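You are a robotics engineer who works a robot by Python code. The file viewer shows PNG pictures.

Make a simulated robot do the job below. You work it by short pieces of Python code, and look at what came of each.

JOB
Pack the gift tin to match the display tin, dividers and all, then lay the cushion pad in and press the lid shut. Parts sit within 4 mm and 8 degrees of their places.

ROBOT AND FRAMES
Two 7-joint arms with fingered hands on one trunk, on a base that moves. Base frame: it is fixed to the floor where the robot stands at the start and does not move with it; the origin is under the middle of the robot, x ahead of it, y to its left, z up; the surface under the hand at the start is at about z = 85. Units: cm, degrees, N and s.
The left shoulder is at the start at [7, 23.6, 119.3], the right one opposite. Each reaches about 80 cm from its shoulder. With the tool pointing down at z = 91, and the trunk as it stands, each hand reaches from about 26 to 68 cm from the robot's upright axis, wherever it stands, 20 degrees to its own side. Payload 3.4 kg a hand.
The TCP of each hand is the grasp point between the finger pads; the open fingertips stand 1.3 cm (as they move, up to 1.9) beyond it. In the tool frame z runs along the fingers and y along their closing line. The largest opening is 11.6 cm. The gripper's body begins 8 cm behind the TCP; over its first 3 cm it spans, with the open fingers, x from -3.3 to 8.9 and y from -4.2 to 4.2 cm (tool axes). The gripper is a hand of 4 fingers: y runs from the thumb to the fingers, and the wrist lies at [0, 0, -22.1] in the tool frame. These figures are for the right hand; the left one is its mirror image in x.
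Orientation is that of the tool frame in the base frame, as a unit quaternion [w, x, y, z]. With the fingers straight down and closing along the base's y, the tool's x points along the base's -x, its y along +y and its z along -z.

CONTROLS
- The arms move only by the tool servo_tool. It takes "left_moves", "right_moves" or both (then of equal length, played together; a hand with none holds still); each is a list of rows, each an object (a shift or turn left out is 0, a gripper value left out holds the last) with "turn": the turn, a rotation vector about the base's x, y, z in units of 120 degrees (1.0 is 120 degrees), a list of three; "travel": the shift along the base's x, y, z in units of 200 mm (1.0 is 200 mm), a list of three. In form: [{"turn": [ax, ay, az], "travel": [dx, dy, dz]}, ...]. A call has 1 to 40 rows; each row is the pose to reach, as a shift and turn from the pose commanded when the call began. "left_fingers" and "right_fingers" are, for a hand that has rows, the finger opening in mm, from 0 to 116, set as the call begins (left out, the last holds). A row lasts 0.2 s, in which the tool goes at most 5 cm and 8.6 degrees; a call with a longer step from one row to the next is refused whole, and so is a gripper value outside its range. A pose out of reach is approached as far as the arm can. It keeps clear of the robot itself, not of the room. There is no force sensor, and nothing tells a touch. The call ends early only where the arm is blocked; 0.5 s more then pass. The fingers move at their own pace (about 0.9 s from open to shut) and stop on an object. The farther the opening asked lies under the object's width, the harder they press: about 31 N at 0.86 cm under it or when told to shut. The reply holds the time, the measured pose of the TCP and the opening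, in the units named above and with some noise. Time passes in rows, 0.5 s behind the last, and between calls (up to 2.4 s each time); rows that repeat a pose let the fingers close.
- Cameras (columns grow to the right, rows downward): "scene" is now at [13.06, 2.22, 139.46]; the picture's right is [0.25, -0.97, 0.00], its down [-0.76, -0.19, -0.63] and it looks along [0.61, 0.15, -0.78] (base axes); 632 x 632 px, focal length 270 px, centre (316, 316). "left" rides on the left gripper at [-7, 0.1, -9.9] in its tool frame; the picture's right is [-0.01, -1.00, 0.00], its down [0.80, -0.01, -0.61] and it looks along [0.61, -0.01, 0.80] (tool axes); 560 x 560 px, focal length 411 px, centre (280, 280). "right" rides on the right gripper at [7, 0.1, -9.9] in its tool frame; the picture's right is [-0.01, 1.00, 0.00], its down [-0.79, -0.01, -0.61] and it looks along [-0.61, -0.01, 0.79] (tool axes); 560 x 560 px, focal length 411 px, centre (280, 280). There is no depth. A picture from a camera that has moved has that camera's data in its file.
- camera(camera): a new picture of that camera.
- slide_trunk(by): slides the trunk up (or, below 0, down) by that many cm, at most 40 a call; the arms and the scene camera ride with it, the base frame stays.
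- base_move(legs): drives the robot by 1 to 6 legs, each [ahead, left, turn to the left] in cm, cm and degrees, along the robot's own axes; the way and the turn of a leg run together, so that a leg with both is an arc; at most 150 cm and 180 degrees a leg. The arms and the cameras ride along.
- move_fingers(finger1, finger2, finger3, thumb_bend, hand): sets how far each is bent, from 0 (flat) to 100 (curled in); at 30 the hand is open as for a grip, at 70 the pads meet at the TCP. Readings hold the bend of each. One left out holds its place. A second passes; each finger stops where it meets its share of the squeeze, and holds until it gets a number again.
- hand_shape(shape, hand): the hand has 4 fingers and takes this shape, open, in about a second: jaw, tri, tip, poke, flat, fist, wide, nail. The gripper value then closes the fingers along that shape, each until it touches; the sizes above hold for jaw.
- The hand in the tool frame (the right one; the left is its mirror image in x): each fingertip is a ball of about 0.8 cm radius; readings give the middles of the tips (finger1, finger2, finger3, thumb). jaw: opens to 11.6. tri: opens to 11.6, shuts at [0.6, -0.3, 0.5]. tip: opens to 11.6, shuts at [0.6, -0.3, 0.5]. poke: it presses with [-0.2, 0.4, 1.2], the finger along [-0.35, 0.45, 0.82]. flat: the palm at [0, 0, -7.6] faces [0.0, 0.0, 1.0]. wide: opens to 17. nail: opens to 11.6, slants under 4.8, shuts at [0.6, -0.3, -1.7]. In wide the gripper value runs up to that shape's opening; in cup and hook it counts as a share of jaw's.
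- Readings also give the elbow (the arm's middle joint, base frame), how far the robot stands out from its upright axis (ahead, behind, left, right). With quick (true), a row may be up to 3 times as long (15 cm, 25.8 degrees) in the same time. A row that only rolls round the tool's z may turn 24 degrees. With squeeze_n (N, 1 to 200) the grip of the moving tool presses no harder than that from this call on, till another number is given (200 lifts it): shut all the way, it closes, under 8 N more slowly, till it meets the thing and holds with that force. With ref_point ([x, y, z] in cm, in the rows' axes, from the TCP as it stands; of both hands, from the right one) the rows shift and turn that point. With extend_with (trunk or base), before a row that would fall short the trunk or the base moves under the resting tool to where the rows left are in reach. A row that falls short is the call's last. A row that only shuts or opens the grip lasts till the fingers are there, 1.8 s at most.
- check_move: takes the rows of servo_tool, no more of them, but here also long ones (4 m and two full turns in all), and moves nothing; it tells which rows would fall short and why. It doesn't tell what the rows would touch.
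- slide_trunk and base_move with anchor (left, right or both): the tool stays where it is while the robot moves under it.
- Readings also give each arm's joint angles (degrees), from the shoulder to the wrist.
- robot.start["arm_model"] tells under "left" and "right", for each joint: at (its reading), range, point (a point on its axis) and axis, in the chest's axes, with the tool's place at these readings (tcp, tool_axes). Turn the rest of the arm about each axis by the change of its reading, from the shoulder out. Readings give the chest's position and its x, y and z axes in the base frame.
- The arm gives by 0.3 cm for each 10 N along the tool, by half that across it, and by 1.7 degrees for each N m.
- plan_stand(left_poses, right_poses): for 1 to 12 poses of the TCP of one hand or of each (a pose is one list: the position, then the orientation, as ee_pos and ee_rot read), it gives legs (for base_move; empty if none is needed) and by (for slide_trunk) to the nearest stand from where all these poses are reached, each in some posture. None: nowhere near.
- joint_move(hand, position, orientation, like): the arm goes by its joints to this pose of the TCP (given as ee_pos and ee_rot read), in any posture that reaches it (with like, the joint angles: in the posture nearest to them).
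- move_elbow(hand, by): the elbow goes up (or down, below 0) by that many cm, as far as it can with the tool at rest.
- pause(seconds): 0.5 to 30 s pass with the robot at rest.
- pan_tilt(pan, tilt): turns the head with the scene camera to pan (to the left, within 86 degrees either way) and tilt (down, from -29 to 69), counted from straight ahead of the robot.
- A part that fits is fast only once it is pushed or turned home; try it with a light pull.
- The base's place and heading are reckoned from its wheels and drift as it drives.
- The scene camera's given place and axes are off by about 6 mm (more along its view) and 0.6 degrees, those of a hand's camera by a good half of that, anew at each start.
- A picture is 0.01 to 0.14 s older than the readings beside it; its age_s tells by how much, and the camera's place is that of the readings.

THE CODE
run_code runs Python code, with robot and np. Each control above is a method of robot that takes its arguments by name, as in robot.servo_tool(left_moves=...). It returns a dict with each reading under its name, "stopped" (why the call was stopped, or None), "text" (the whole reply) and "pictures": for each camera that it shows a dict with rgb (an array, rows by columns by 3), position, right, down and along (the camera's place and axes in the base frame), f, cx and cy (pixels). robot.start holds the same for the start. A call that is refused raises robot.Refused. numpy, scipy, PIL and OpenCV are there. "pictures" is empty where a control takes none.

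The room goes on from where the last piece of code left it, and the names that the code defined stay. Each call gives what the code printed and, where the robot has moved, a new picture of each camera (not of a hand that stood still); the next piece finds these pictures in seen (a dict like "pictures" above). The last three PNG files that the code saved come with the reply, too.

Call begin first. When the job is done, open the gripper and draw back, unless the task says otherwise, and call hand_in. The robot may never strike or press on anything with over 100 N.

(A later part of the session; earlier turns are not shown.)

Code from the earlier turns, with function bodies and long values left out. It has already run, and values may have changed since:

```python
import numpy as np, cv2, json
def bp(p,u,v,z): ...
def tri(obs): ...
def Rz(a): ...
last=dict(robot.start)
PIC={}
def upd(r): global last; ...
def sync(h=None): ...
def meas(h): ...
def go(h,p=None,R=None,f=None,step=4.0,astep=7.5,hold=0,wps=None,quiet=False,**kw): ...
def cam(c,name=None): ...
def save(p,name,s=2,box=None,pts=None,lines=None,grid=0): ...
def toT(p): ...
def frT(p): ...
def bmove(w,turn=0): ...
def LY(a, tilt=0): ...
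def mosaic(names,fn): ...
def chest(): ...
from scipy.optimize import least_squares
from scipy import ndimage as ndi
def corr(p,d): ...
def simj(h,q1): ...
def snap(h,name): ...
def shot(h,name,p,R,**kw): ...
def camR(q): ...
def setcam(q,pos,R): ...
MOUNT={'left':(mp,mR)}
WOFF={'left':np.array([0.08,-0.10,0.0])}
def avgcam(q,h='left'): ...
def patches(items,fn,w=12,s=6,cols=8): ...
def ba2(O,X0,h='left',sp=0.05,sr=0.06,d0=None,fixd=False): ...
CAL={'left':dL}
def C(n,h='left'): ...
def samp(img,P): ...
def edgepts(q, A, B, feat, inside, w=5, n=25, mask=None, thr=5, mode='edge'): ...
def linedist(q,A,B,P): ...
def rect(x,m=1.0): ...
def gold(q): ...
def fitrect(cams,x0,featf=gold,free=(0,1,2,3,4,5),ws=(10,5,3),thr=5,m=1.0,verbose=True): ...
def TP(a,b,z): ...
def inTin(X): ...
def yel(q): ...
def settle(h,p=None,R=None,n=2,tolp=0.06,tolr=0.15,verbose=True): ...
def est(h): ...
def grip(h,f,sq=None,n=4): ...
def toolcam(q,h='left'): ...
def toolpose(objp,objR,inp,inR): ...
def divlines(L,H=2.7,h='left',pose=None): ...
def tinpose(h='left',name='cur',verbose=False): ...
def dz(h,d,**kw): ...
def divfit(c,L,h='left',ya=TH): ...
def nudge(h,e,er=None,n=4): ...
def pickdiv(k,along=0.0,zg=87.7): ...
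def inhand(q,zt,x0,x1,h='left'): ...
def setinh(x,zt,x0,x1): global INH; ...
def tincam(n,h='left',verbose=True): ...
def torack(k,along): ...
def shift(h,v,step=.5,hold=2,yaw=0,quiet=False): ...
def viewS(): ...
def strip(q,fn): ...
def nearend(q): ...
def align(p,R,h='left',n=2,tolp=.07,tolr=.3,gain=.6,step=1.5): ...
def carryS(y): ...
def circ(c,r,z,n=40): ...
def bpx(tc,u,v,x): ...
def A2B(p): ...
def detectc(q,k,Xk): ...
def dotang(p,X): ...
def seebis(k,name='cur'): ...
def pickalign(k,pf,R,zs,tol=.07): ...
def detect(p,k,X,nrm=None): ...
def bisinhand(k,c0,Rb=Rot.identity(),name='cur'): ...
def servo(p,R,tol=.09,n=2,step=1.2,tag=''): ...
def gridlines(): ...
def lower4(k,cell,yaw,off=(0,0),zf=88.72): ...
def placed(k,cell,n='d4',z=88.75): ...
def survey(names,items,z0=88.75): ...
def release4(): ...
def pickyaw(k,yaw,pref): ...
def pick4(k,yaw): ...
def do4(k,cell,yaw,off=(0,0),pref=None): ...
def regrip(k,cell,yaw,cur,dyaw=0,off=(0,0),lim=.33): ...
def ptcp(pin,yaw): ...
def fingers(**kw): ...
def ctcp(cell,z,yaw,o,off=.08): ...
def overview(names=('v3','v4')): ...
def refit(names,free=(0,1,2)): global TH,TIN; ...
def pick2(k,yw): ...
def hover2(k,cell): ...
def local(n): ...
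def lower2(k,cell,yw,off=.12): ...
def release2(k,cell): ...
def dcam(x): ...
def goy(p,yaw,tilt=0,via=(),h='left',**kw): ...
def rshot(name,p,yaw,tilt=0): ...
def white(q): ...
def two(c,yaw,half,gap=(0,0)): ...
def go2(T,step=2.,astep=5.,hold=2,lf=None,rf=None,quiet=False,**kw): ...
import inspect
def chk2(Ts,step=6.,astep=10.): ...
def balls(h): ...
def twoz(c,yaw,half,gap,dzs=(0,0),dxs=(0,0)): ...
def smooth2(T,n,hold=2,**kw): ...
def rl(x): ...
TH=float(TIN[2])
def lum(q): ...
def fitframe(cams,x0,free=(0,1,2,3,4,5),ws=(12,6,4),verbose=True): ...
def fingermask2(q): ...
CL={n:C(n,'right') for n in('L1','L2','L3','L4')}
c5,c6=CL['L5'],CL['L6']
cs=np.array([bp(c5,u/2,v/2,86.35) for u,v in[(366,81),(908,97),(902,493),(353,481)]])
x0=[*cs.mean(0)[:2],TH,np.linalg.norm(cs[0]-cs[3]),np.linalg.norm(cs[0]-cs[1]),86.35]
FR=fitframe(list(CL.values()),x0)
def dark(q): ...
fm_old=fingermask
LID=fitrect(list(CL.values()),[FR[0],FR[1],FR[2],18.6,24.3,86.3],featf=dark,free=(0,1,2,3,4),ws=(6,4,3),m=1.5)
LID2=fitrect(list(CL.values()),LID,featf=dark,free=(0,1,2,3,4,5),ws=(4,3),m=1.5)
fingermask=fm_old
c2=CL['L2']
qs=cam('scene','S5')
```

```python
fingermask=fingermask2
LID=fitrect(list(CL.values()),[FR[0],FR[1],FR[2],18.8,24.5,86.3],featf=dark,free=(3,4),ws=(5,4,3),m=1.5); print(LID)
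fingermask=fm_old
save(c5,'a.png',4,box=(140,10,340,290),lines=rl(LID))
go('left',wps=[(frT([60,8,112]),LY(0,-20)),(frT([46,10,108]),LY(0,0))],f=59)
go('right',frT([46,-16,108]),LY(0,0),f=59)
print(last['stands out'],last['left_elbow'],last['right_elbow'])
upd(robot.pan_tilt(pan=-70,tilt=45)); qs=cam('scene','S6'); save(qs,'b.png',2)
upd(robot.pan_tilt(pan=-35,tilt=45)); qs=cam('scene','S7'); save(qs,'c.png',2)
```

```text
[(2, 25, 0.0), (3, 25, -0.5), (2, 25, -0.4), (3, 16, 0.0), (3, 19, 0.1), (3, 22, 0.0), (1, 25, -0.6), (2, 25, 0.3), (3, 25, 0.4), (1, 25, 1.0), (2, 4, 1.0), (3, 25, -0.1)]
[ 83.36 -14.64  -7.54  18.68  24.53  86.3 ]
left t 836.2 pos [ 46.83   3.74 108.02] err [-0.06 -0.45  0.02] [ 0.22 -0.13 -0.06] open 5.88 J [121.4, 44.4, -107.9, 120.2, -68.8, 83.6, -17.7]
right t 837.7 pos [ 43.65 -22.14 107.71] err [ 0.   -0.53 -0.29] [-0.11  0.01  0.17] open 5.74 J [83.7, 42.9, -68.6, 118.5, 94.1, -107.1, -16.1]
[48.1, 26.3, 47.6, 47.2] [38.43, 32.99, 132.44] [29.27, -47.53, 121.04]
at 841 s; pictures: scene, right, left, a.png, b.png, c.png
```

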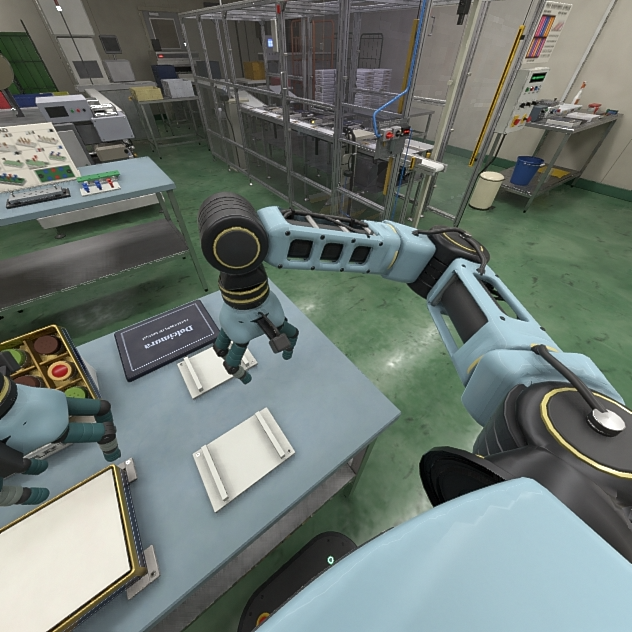

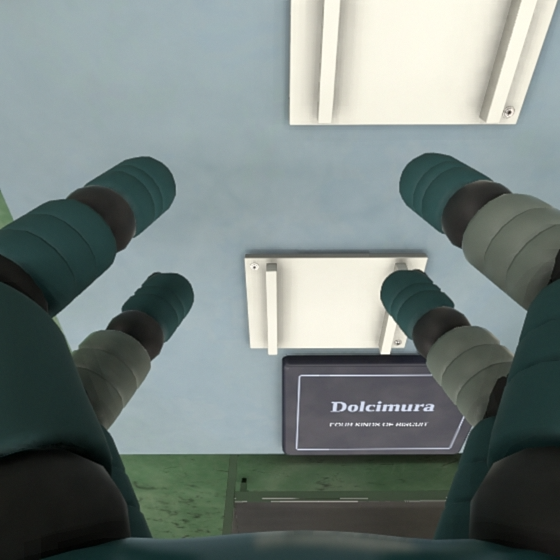

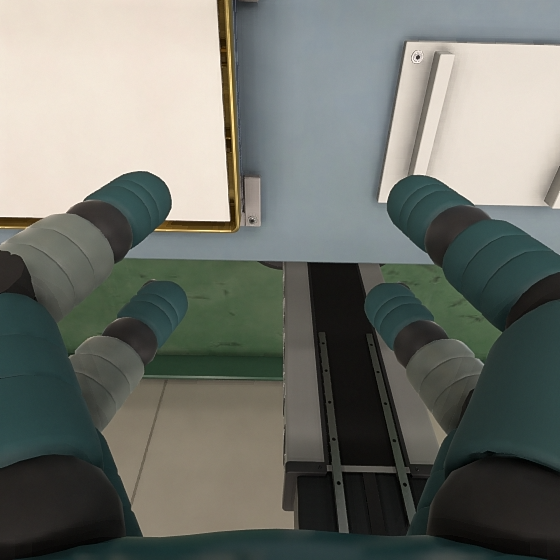

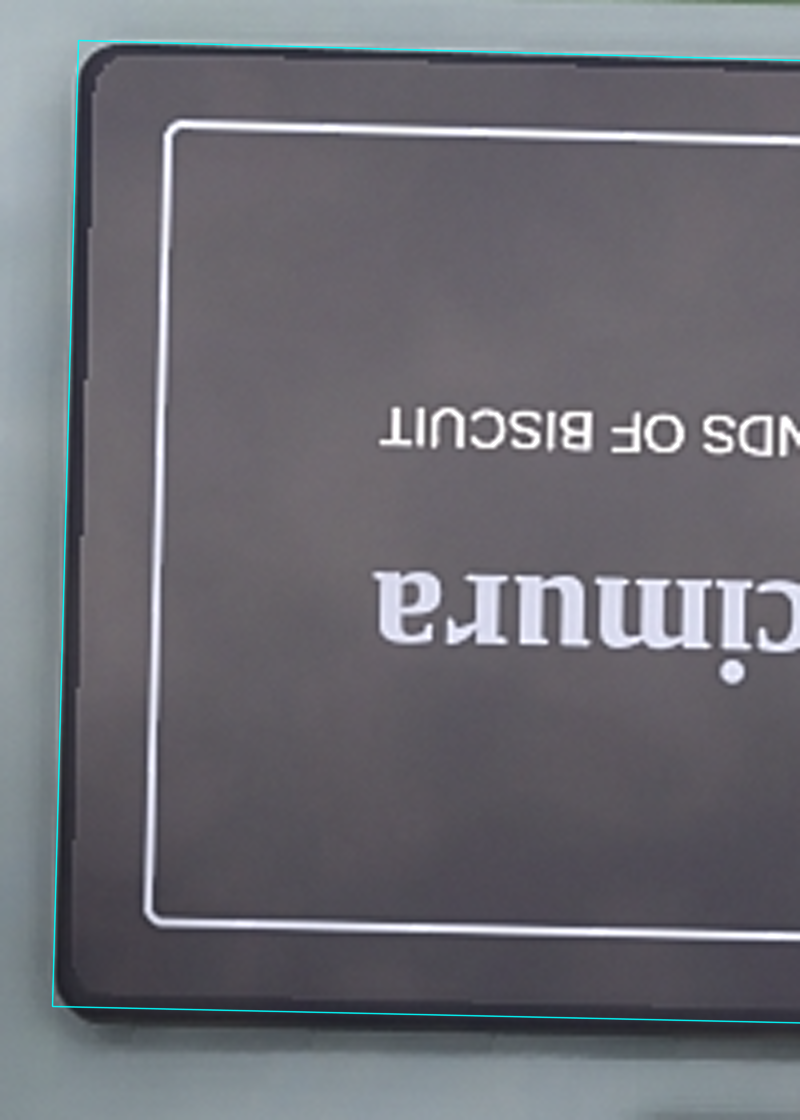

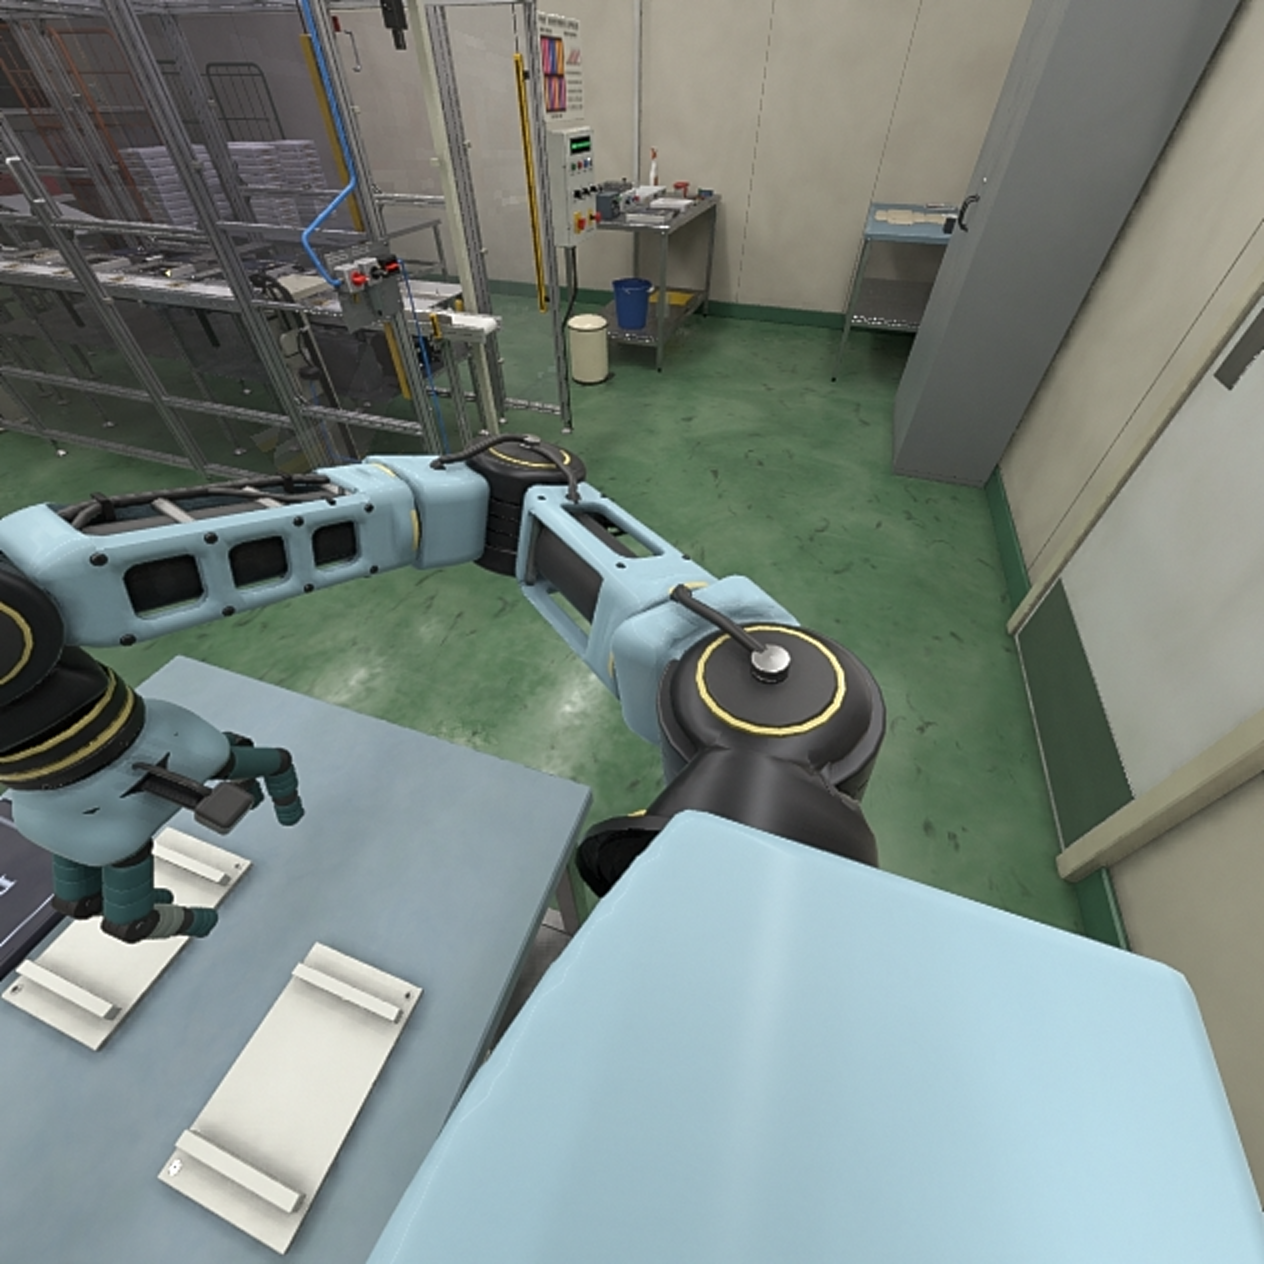

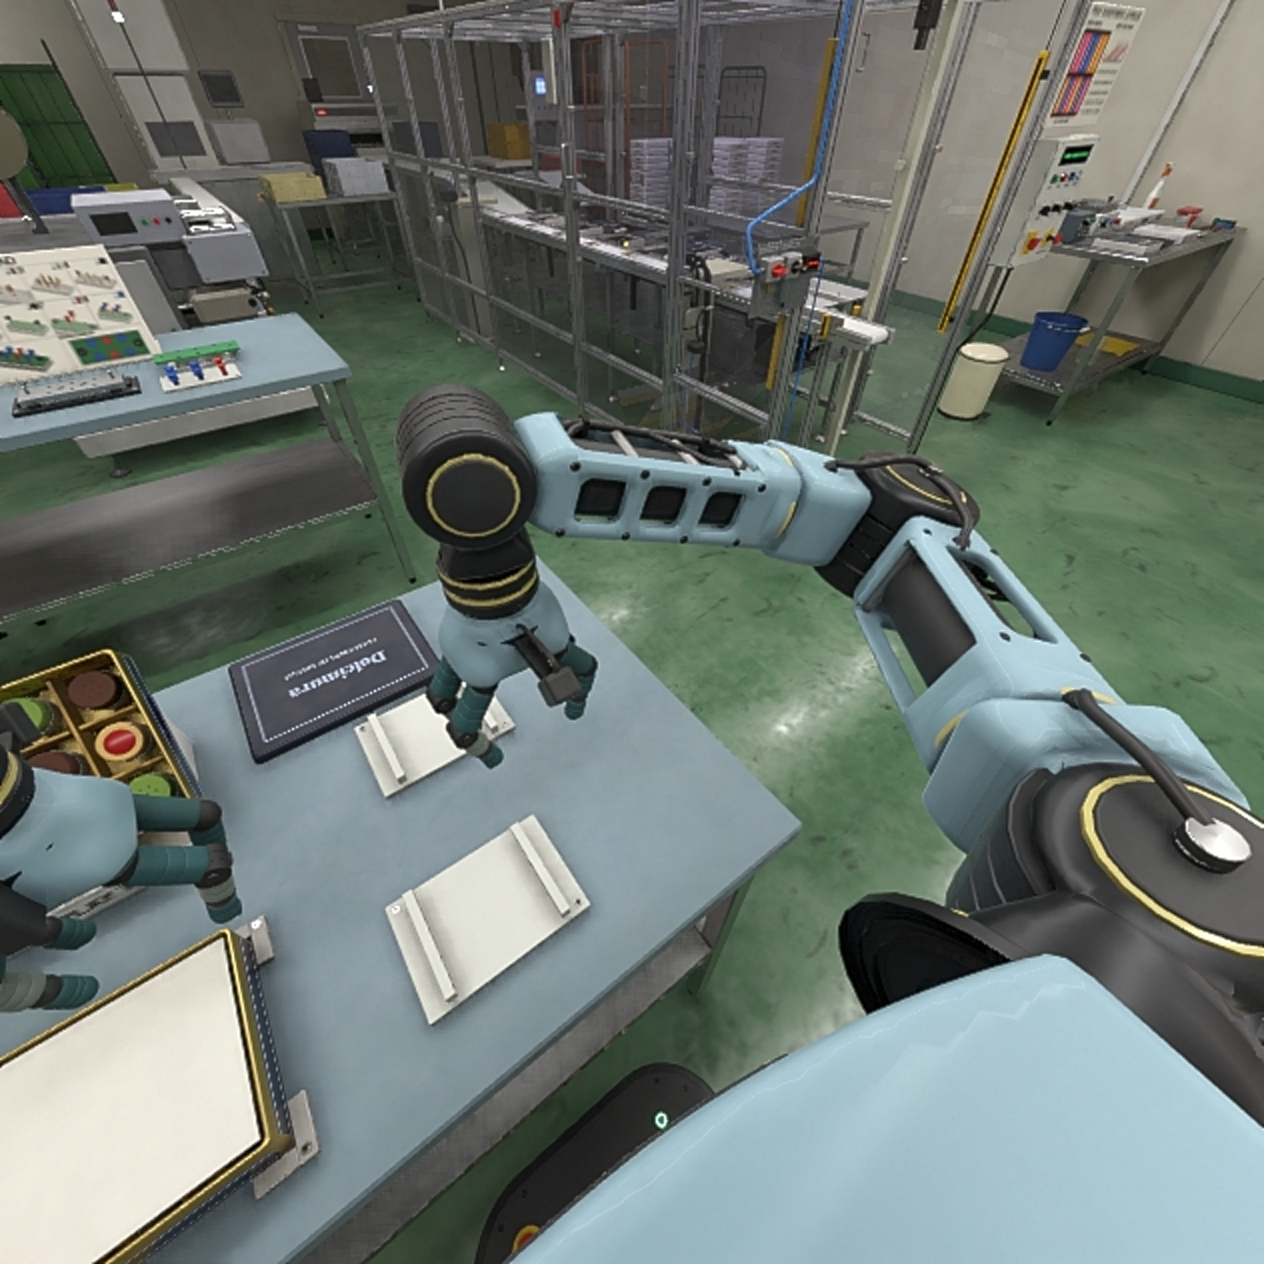

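```python
q=PIC['S6']
for nm,u,v in [('fence foot',60,452),('fence post',205,472),('fence post2',320,480),('fence end',567,430),('cabinet',893,470),('cabinet wall',985,485),('door',1010,632),('door2',1060,875)]:
    print(nm,toT(bp(q,u/2,v/2,0)))
for nm,u,v in [('table corner far',178,657),('table corner near',592,786)]: print(nm,toT(bp(q,u/2,v/2,85.05)))
q=PIC['S7']
for nm,u,v in [('leg foot',697,992),('fence foot',502,368),('far bench foot',412,582)]: print(nm,toT(bp(q,u/2,v/2,0)))
print('valve',toT(tri([(PIC['S6'],358/2,278/2),(PIC['S7'],778/2,270/2)])[0]))
print(toT([*last['robot x, y, heading'][:2],0]),last['robot x, y, heading'],TH)
```

```text
fence foot [ 409.09 -177.52    0.  ]
fence post [ 313.71 -186.62    0.  ]
fence post2 [ 250.27 -199.62    0.  ]
fence end [ 152.43 -295.46    0.  ]
cabinet [ -32.35 -308.      0.  ]
cabinet wall [ -77.37 -306.97    0.  ]
door [ -73.7 -192.3    0. ]
door2 [-72.78 -97.93   0.  ]
table corner far [ 94.48 -39.72  85.05]
table corner near [ 29.95 -39.94  85.05]
leg foot [ 33.28 -36.57   0.  ]
fence foot [ 408.82 -177.56    0.  ]
far bench foot [211.09 -36.86   0.  ]
valve [ 146.2  -155.51  105.57]
[ 6.82 -2.77  0.  ] [6.42, -3.6, -8.2] -7.163412699043401
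at 841 s; pictures: none, as the robot has not moved
```

```python
def drive(xy,head=None):
    b=np.array(last['robot x, y, heading'][:2]+[0]); d=frT([*xy,0])-b
    if np.linalg.norm(d)>0.3: bmove(d)
    if head is not None:
        t=TH+head-last['robot x, y, heading'][2]
        r=upd(robot.base_move(legs=[[0,0,float(t)]])); sync()
    print('at',toT([*last['robot x, y, heading'][:2],0]),last['robot x, y, heading'][2]-TH,last['stopped'])
drive([0,-3]); drive([0,-80],90)
upd(robot.pan_tilt(pan=-30,tilt=55)); qs=cam('scene','S8'); save(qs,'b.png',2)
```

```text
[-0.16, -3.07, -8.6] None
at [ 0.22 -3.07  0.  ] -1.4365873009565986 None
[-10.71, -80.58, -8.7] None
at [ -1.06 -81.31   0.  ] 89.7634126990434 None
at 853 s; pictures: scene, right, left, b.png
```

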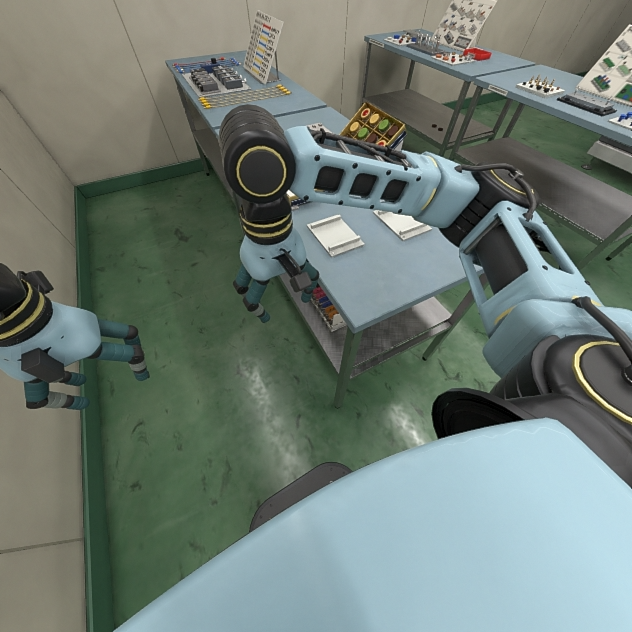

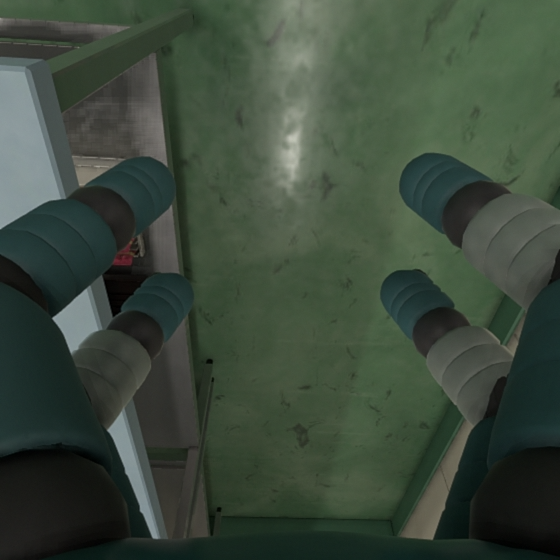

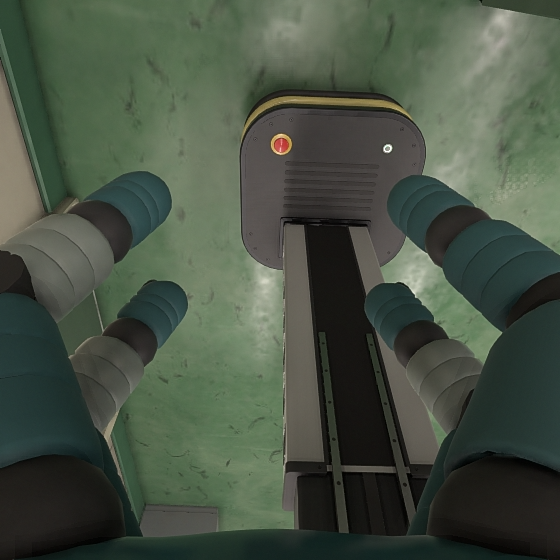

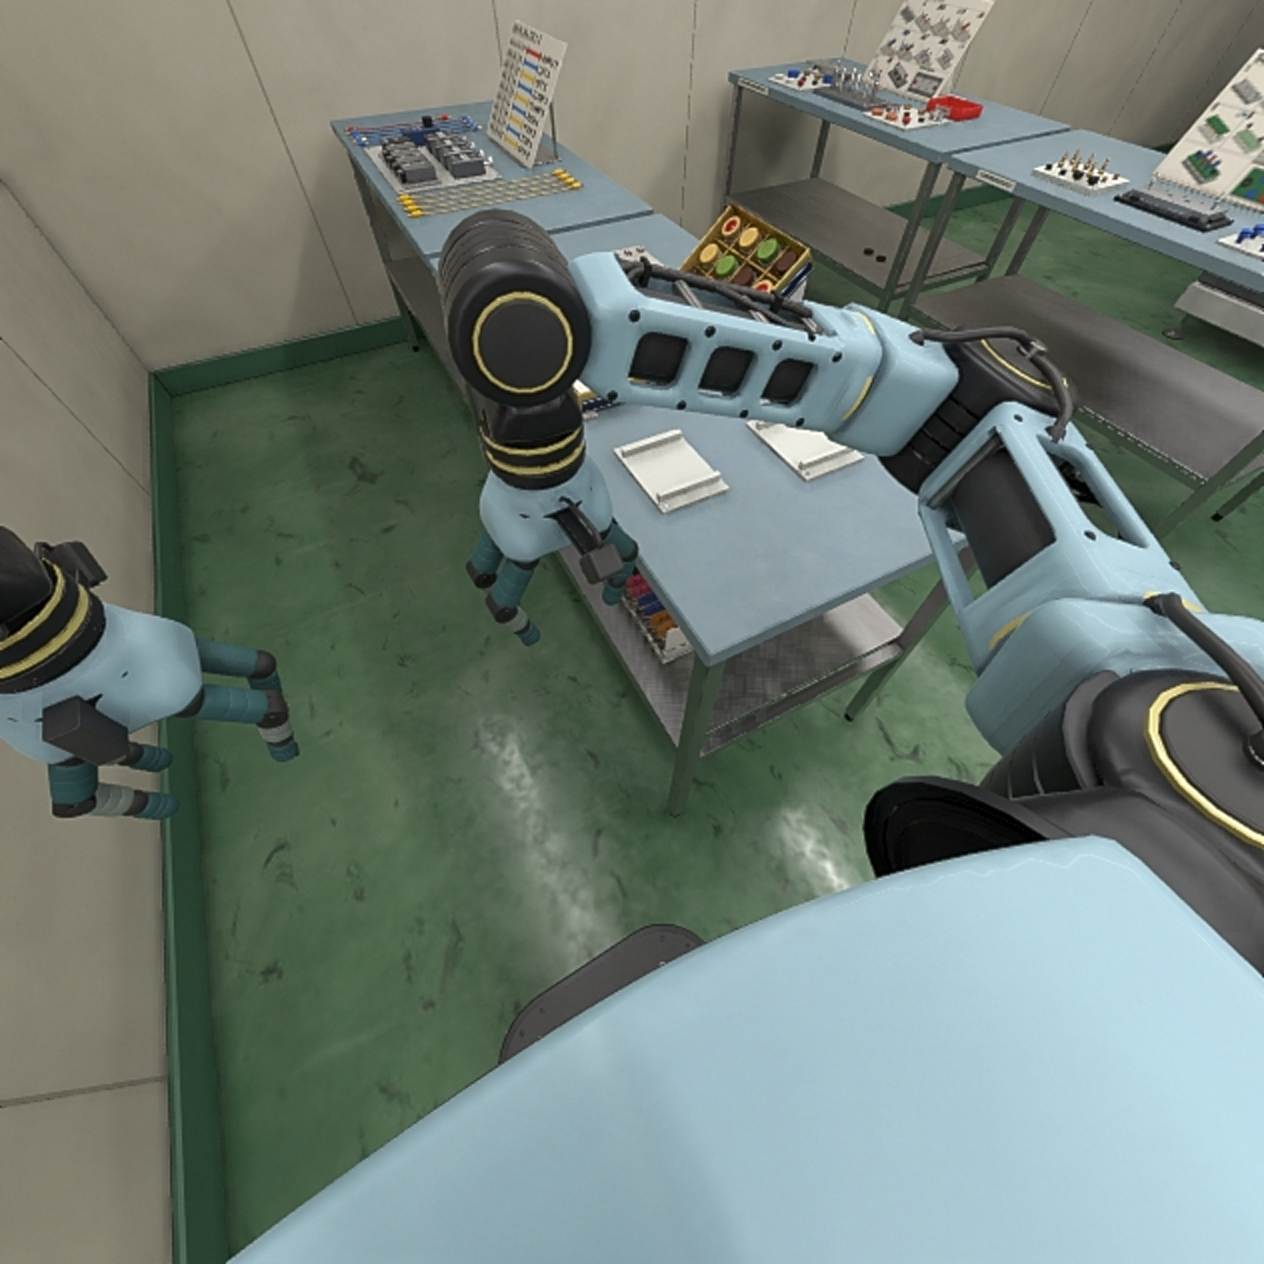

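```python
drive([78,-78])
upd(robot.pan_tilt(pan=0,tilt=58)); qs=cam('scene','S9'); save(qs,'b.png',2,grid=50)
snap('left','M0'); snap('right','M1')
```

```text
[69.27, -87.82, 80.9] None
at [ 79.68 -78.5    0.  ] 88.06341269904341 None
at 858 s; pictures: scene, right, left, b.png
```

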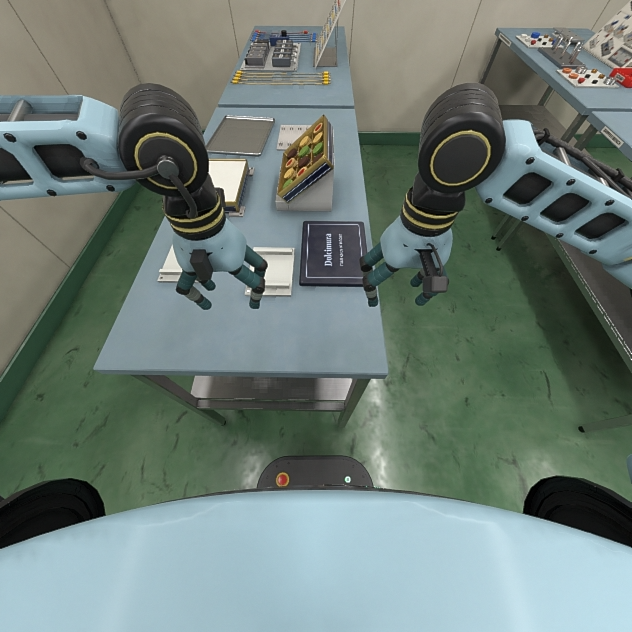

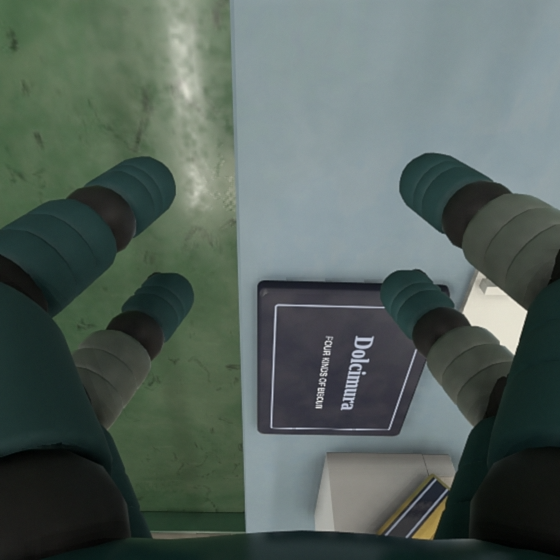

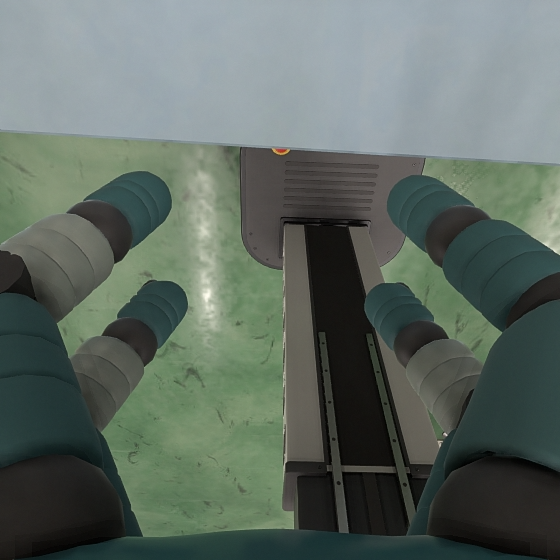

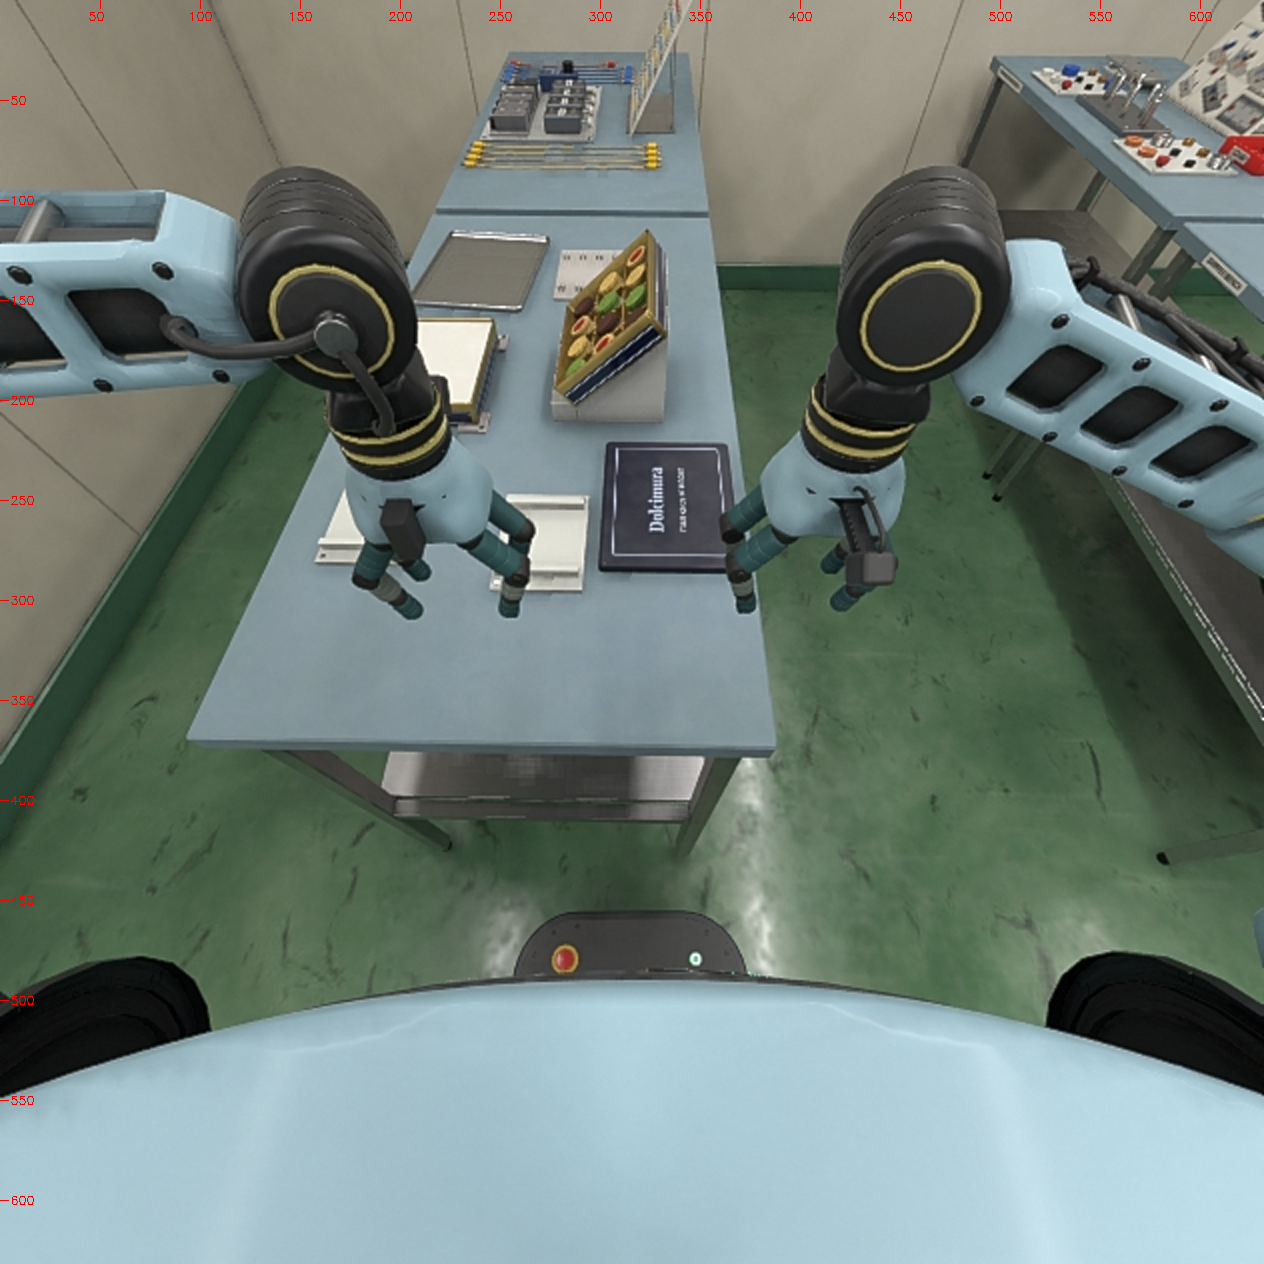

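```python
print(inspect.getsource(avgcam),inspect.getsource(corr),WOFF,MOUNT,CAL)
q=PIC['S9']
for nm,u,v,z in [('corner L',188,738,85.05),('corner R',775,750,85.05),('foot L',448,848,0),('foot R',683,855,0)]: print(nm,toT(bp(q,u/2,v/2,z)))
c=C('M1','right')
print([toT(bp(c,u,v,86.48)) for u,v in[(274,305),(272,428),(391,431)]])
for h in ('left','right'):
    ds=[]
    for i in range(8):
        upd(robot.pause(seconds=0.5)); qq=cam(h); p,R=meas(h); ds.append(qq['position']-(p+R.apply(MOUNT[h][0])))
    print(h,np.mean(ds,0),np.std(ds,0),WOFF[h])
```

```text
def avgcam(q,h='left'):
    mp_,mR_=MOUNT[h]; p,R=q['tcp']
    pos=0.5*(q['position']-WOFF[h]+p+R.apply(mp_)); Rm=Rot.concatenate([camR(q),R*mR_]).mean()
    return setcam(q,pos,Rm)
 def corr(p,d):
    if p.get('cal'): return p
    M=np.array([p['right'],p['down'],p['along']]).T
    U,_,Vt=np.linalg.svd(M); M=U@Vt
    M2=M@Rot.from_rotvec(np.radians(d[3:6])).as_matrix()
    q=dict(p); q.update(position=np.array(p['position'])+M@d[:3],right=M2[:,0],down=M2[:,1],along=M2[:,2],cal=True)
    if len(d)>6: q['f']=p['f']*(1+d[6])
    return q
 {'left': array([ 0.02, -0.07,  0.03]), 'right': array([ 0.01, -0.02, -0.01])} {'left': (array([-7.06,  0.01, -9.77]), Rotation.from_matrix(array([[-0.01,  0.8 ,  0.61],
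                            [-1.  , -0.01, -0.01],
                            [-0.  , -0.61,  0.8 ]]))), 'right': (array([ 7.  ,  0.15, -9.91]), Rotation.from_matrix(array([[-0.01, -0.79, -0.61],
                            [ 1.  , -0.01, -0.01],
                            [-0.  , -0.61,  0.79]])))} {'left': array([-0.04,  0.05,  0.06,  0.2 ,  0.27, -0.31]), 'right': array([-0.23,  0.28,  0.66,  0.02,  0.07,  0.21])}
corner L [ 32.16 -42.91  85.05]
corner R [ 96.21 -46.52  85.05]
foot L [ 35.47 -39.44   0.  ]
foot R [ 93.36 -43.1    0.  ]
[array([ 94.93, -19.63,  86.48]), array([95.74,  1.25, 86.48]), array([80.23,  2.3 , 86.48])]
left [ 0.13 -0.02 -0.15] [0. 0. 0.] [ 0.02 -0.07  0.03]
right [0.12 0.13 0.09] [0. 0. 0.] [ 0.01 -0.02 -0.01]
at 867 s; pictures: scene
```

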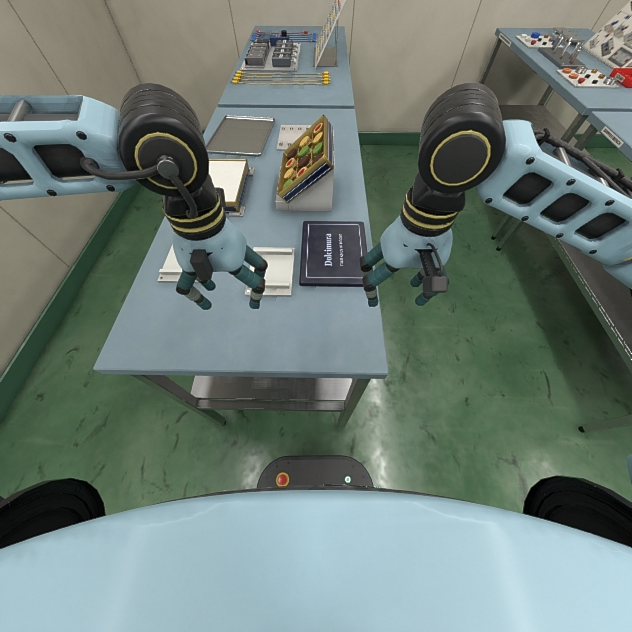

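```python
cs=np.array([bp(c,u,v,86.48) for u,v in[(274,305),(272,428),(391,431)]])
ctr=(cs[0]+cs[2])/2; d=cs[1]-cs[0]; ya=np.degrees(np.arctan2(d[1],d[0]))-90
F1=fitframe([c],[ctr[0],ctr[1],ya,FR[3],FR[4],86.48],free=(0,1,2)); print(F1,toT([F1[0],F1[1],0]))
def inF(X,F): return Rz(-F[2]).apply(np.array([X[0],X[1],0])-np.array([F[0],F[1],0]))+[0,0,X[2] if len(X)>2 else 0]
def FP(F,a,b,z): return np.array([F[0],F[1],z])+Rz(F[2]).apply([a,b,0])
b=last['robot x, y, heading']; print('base in lid frame',inF([b[0],b[1],0],F1),b[2]-F1[2])
for nm,u,v,z in [('corner L',188,738,85.05),('corner R',775,750,85.05),('foot L',448,848,0),('foot R',683,855,0),('rail',540,800,33)]: print(nm,inF(bp(q,u/2,v/2,z),F1))
cl=C('M0','left'); print('edge',inF(bp(cl,20,132,85.05),F1),inF(bp(cl,540,162,85.05),F1))
print('base front',inF(bp(q,315,456,25),F1),inF(bp(q,315,456,15),F1))
```

```text
[(0, 18, 0.1), (1, 25, -0.1), (2, 17, -0.1), (3, 25, 0.2)]
[ 85.85 -19.63 -10.19  15.38  20.96  86.48] [87.63 -8.78  0.  ]
base in lid frame [ -4.27 -70.05   0.  ] 91.0886293879422
corner L [-53.59 -37.01  85.05]
corner R [ 10.56 -37.24  85.05]
foot L [-50.47 -33.38   0.  ]
foot R [  7.54 -33.97   0.  ]
rail [-23.29 -29.73  33.  ]
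edge [-38.33 -36.01  85.05] [  3.31 -36.    85.05]
base front [ -5.11 -48.56  25.  ] [ -5.16 -47.8   15.  ]
at 867 s; pictures: none, as the robot has not moved
```

```python
b=np.array(last['robot x, y, heading'][:2]+[0]); bmove(FP(F1,-2,-60.6,0)-b)
b=last['robot x, y, heading']; print('base in lid frame',inF([b[0],b[1],0],F1),b[2]-F1[2])
LW,LL=18.68,24.53
T=two(FP(F1,0,-6,100),F1[2]+90,LW/2+.8,(1,1))
c_=chk2([T,two(FP(F1,0,-1.5,92),F1[2]+90,LW/2+.8,(.4,.4)),two(FP(F1,0,-1.5,86),F1[2]+90,LW/2+.8,(.4,.4))])
snap('right','M2'); F1=fitframe([C('M2','right')],F1,free=(0,1,2),ws=(20,10,5)); print(F1,inF([b[0],b[1],0],F1))
```

```text
[72.87, -78.68, 80.9] None
base in lid frame [ -2.33 -60.41   0.  ] 91.0886293879422
7 every row is in reach
left fingertips at the last pose, as now bent (base frame): [[75.7, -17.4, 85.9], [75.0, -21.1, 85.9], [82.0, -22.4, 87.8], [82.8, -18.6, 87.8]]
right fingertips at the last pose, as now bent (base frame): [[88.5, -23.5, 87.8], [89.2, -19.8, 87.8], [96.2, -21.0, 85.9], [95.5, -24.8, 85.9]]
[(0, 8, -0.2), (1, 25, 0.1), (2, 17, 0.1), (3, 25, -0.1)]
[ 85.96 -19.39 -10.33  15.38  20.96  86.48] [ -2.24 -60.68   0.  ]
at 869 s; pictures: scene, right, left
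```

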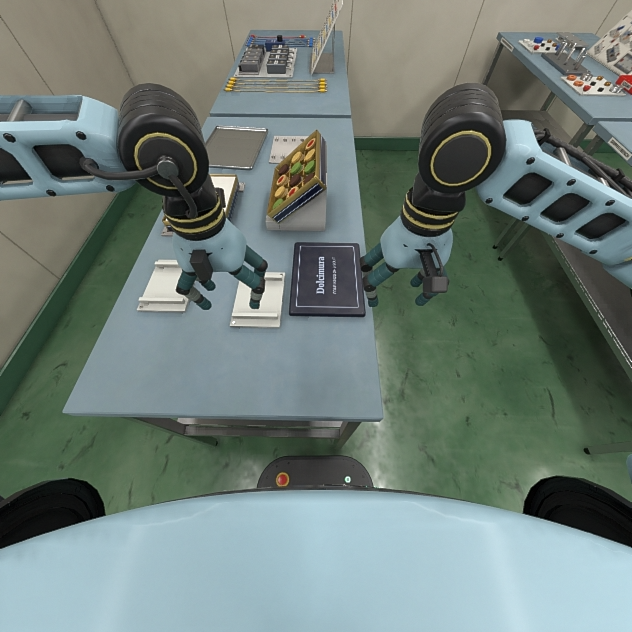

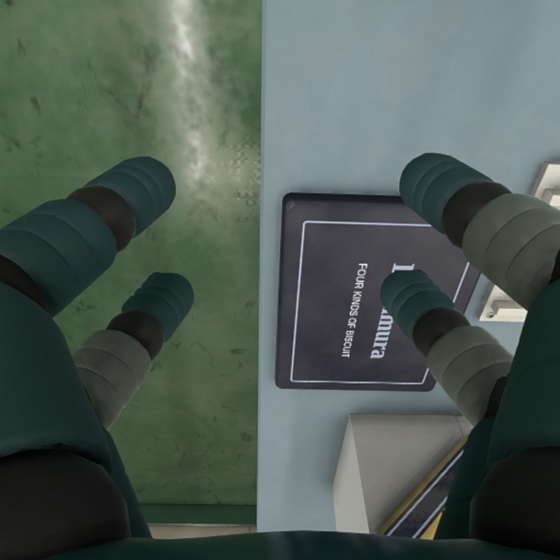

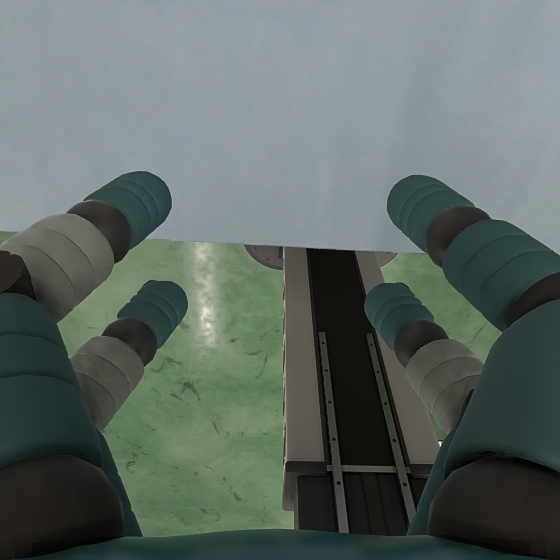

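```python
upd(robot.slide_trunk(by=-8)); sync(); print(last['chest position'],last['left_ee_pos'])
go2(two(FP(F1,0,-8,98),F1[2]+90,LW/2+.8,(.6,.6)),step=3,hold=3); snap('left','M3'); snap('right','M4')
go2(two(FP(F1,0,-1.5,92),F1[2]+90,LW/2+.8,(.4,.4)),step=2,hold=4); snap('left','M5'); snap('right','M6')
cams=[C('M3','left'),C('M4','right'),C('M5','left'),C('M6','right')]
F2=fitframe(cams,F1,free=(0,1,2,5),ws=(15,8,4)); print(F2)
for c_ in cams: print(fitframe([c_],F2,free=(0,1,2),ws=(6,4),verbose=False)-F2)
mosaic(['M3','M4','M5','M6'],'a.png'); print(last['left_elbow'],last['right_elbow'])
```

```text
[73.19, -78.42, 114.24] [66.35, -38.68, 100.15]
left t 872.3 pos [ 77.26 -25.88  99.02] err [-0.15  0.08 -0.39] [-0.28  0.02  0.07] open 5.91 J [107.3, 24.6, -103.1, 79.6, -63.9, 75.8, -39.8]
right t 872.3 pos [ 91.81 -28.47  99.5 ] err [0.17 0.09 0.09] [ 0.04  0.26 -0.14] open 5.86 J [85.3, 34.7, -71.2, 86.2, 94.2, -93.7, -36.9]
left t 874.2 pos [ 78.67 -19.73  93.31] err [-0.1  -0.13 -0.1 ] [-0.28  0.02  0.07] open 5.91 J [97.8, 13.4, -103.7, 55.5, -65.0, 75.4, -52.7]
right t 874.2 pos [ 92.52 -22.15  93.39] err [-0.09 -0.03 -0.02] [ 0.04  0.26 -0.14] open 5.86 J [81.9, 24.3, -73.7, 64.4, 89.2, -88.4, -49.8]
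[(0, 9, 0.1), (1, 9, -0.4), (2, 25, -0.2), (0, 10, -0.7), (1, 25, -0.6), (2, 25, 0.4), (3, 23, -0.1), (0, 18, 1.4), (1, 8, -0.3), (2, 16, -0.4), (0, 10, -0.4), (1, 21, 0.1), (3, 17, -0.1)]
[ 85.96 -19.35 -10.32  15.38  20.96  86.47]
[-0.    0.01  0.01  0.    0.    0.  ]
[-0.04 -0.01  0.02  0.    0.    0.  ]
[ 0.06  0.02 -0.06  0.    0.    0.  ]
[0.   0.01 0.05 0.   0.   0.  ]
[51.45, -40.7, 117.29] [110.27, -51.27, 111.18]
at 874 s; pictures: scene, right, left, a.png
```

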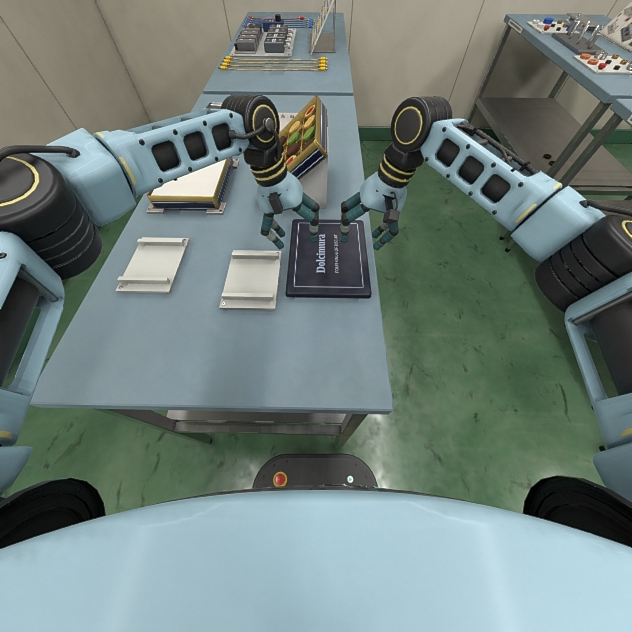

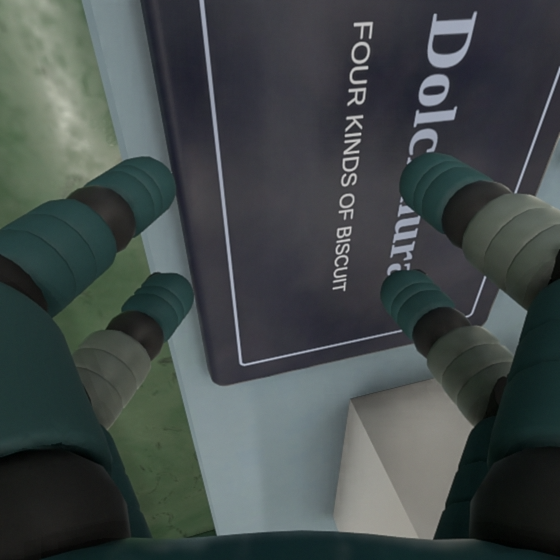

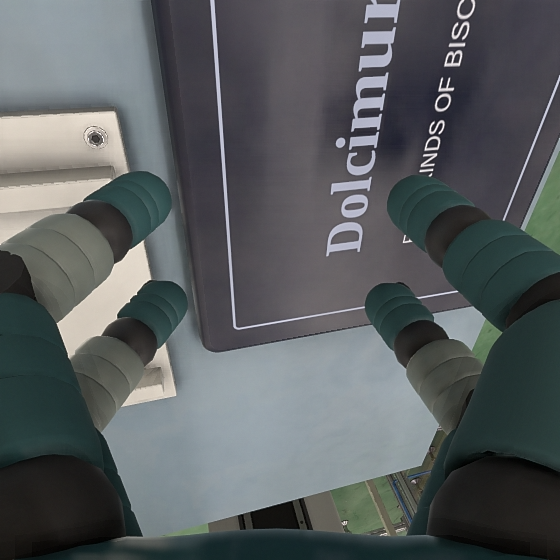

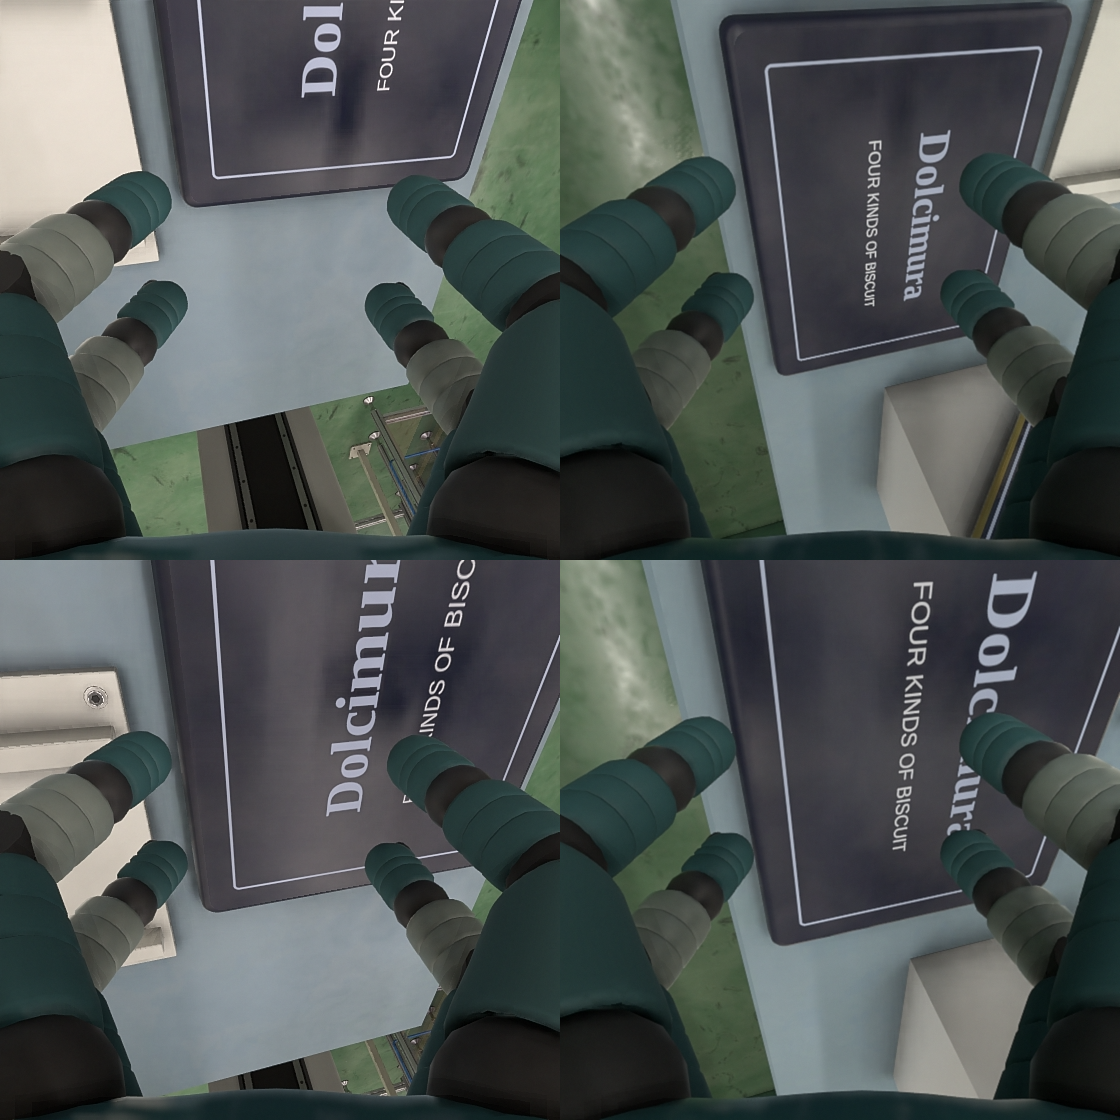

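```python
cl,cr=cams[2],cams[3]
LIDo=np.array([F2[0],F2[1],F2[2],LW,LL,86.2])
save(cl,'a.png',4,box=(0,80,280,420),lines=rl(LIDo),grid=20)
save(cr,'b.png',4,box=(80,80,360,420),lines=rl(LIDo),grid=20)
for q,i in((cl,0),(cr,1)):
    A,B,ins=rect(LIDo,1.5)[i]; P=edgepts(q,A,B,dark(q),ins,w=8,n=40,mask=fingermask2(q)); X=np.array([inF(bp(q,u,v,86.0),F2) for u,v in P]); print(i,np.round(X[:,0],2),inF(q['position'],F2))
```

```text
0 [-9.55 -9.43 -9.42 -9.43 -9.44 -9.45 -9.44 -9.43 -9.43 -9.43 -9.43 -9.57 -9.56 -9.43 -9.44 -9.46 -9.48 -9.43 -9.56 -9.56 -9.56 -9.57 -9.56 -9.56 -9.56 -9.56
 -9.56] [ -9.7    5.33 102.63]
1 [9.58 9.58 9.59 9.59 9.6  9.6  9.6  9.6  9.6  9.58 9.6  9.6  9.6  9.6  9.6  9.6  9.59 9.6  9.59 9.59 9.59 9.6  9.59 9.59 9.59 9.59 9.59 9.59 9.55] [  9.51  -7.94 102.56]
at 874 s; pictures: a.png, b.png
```

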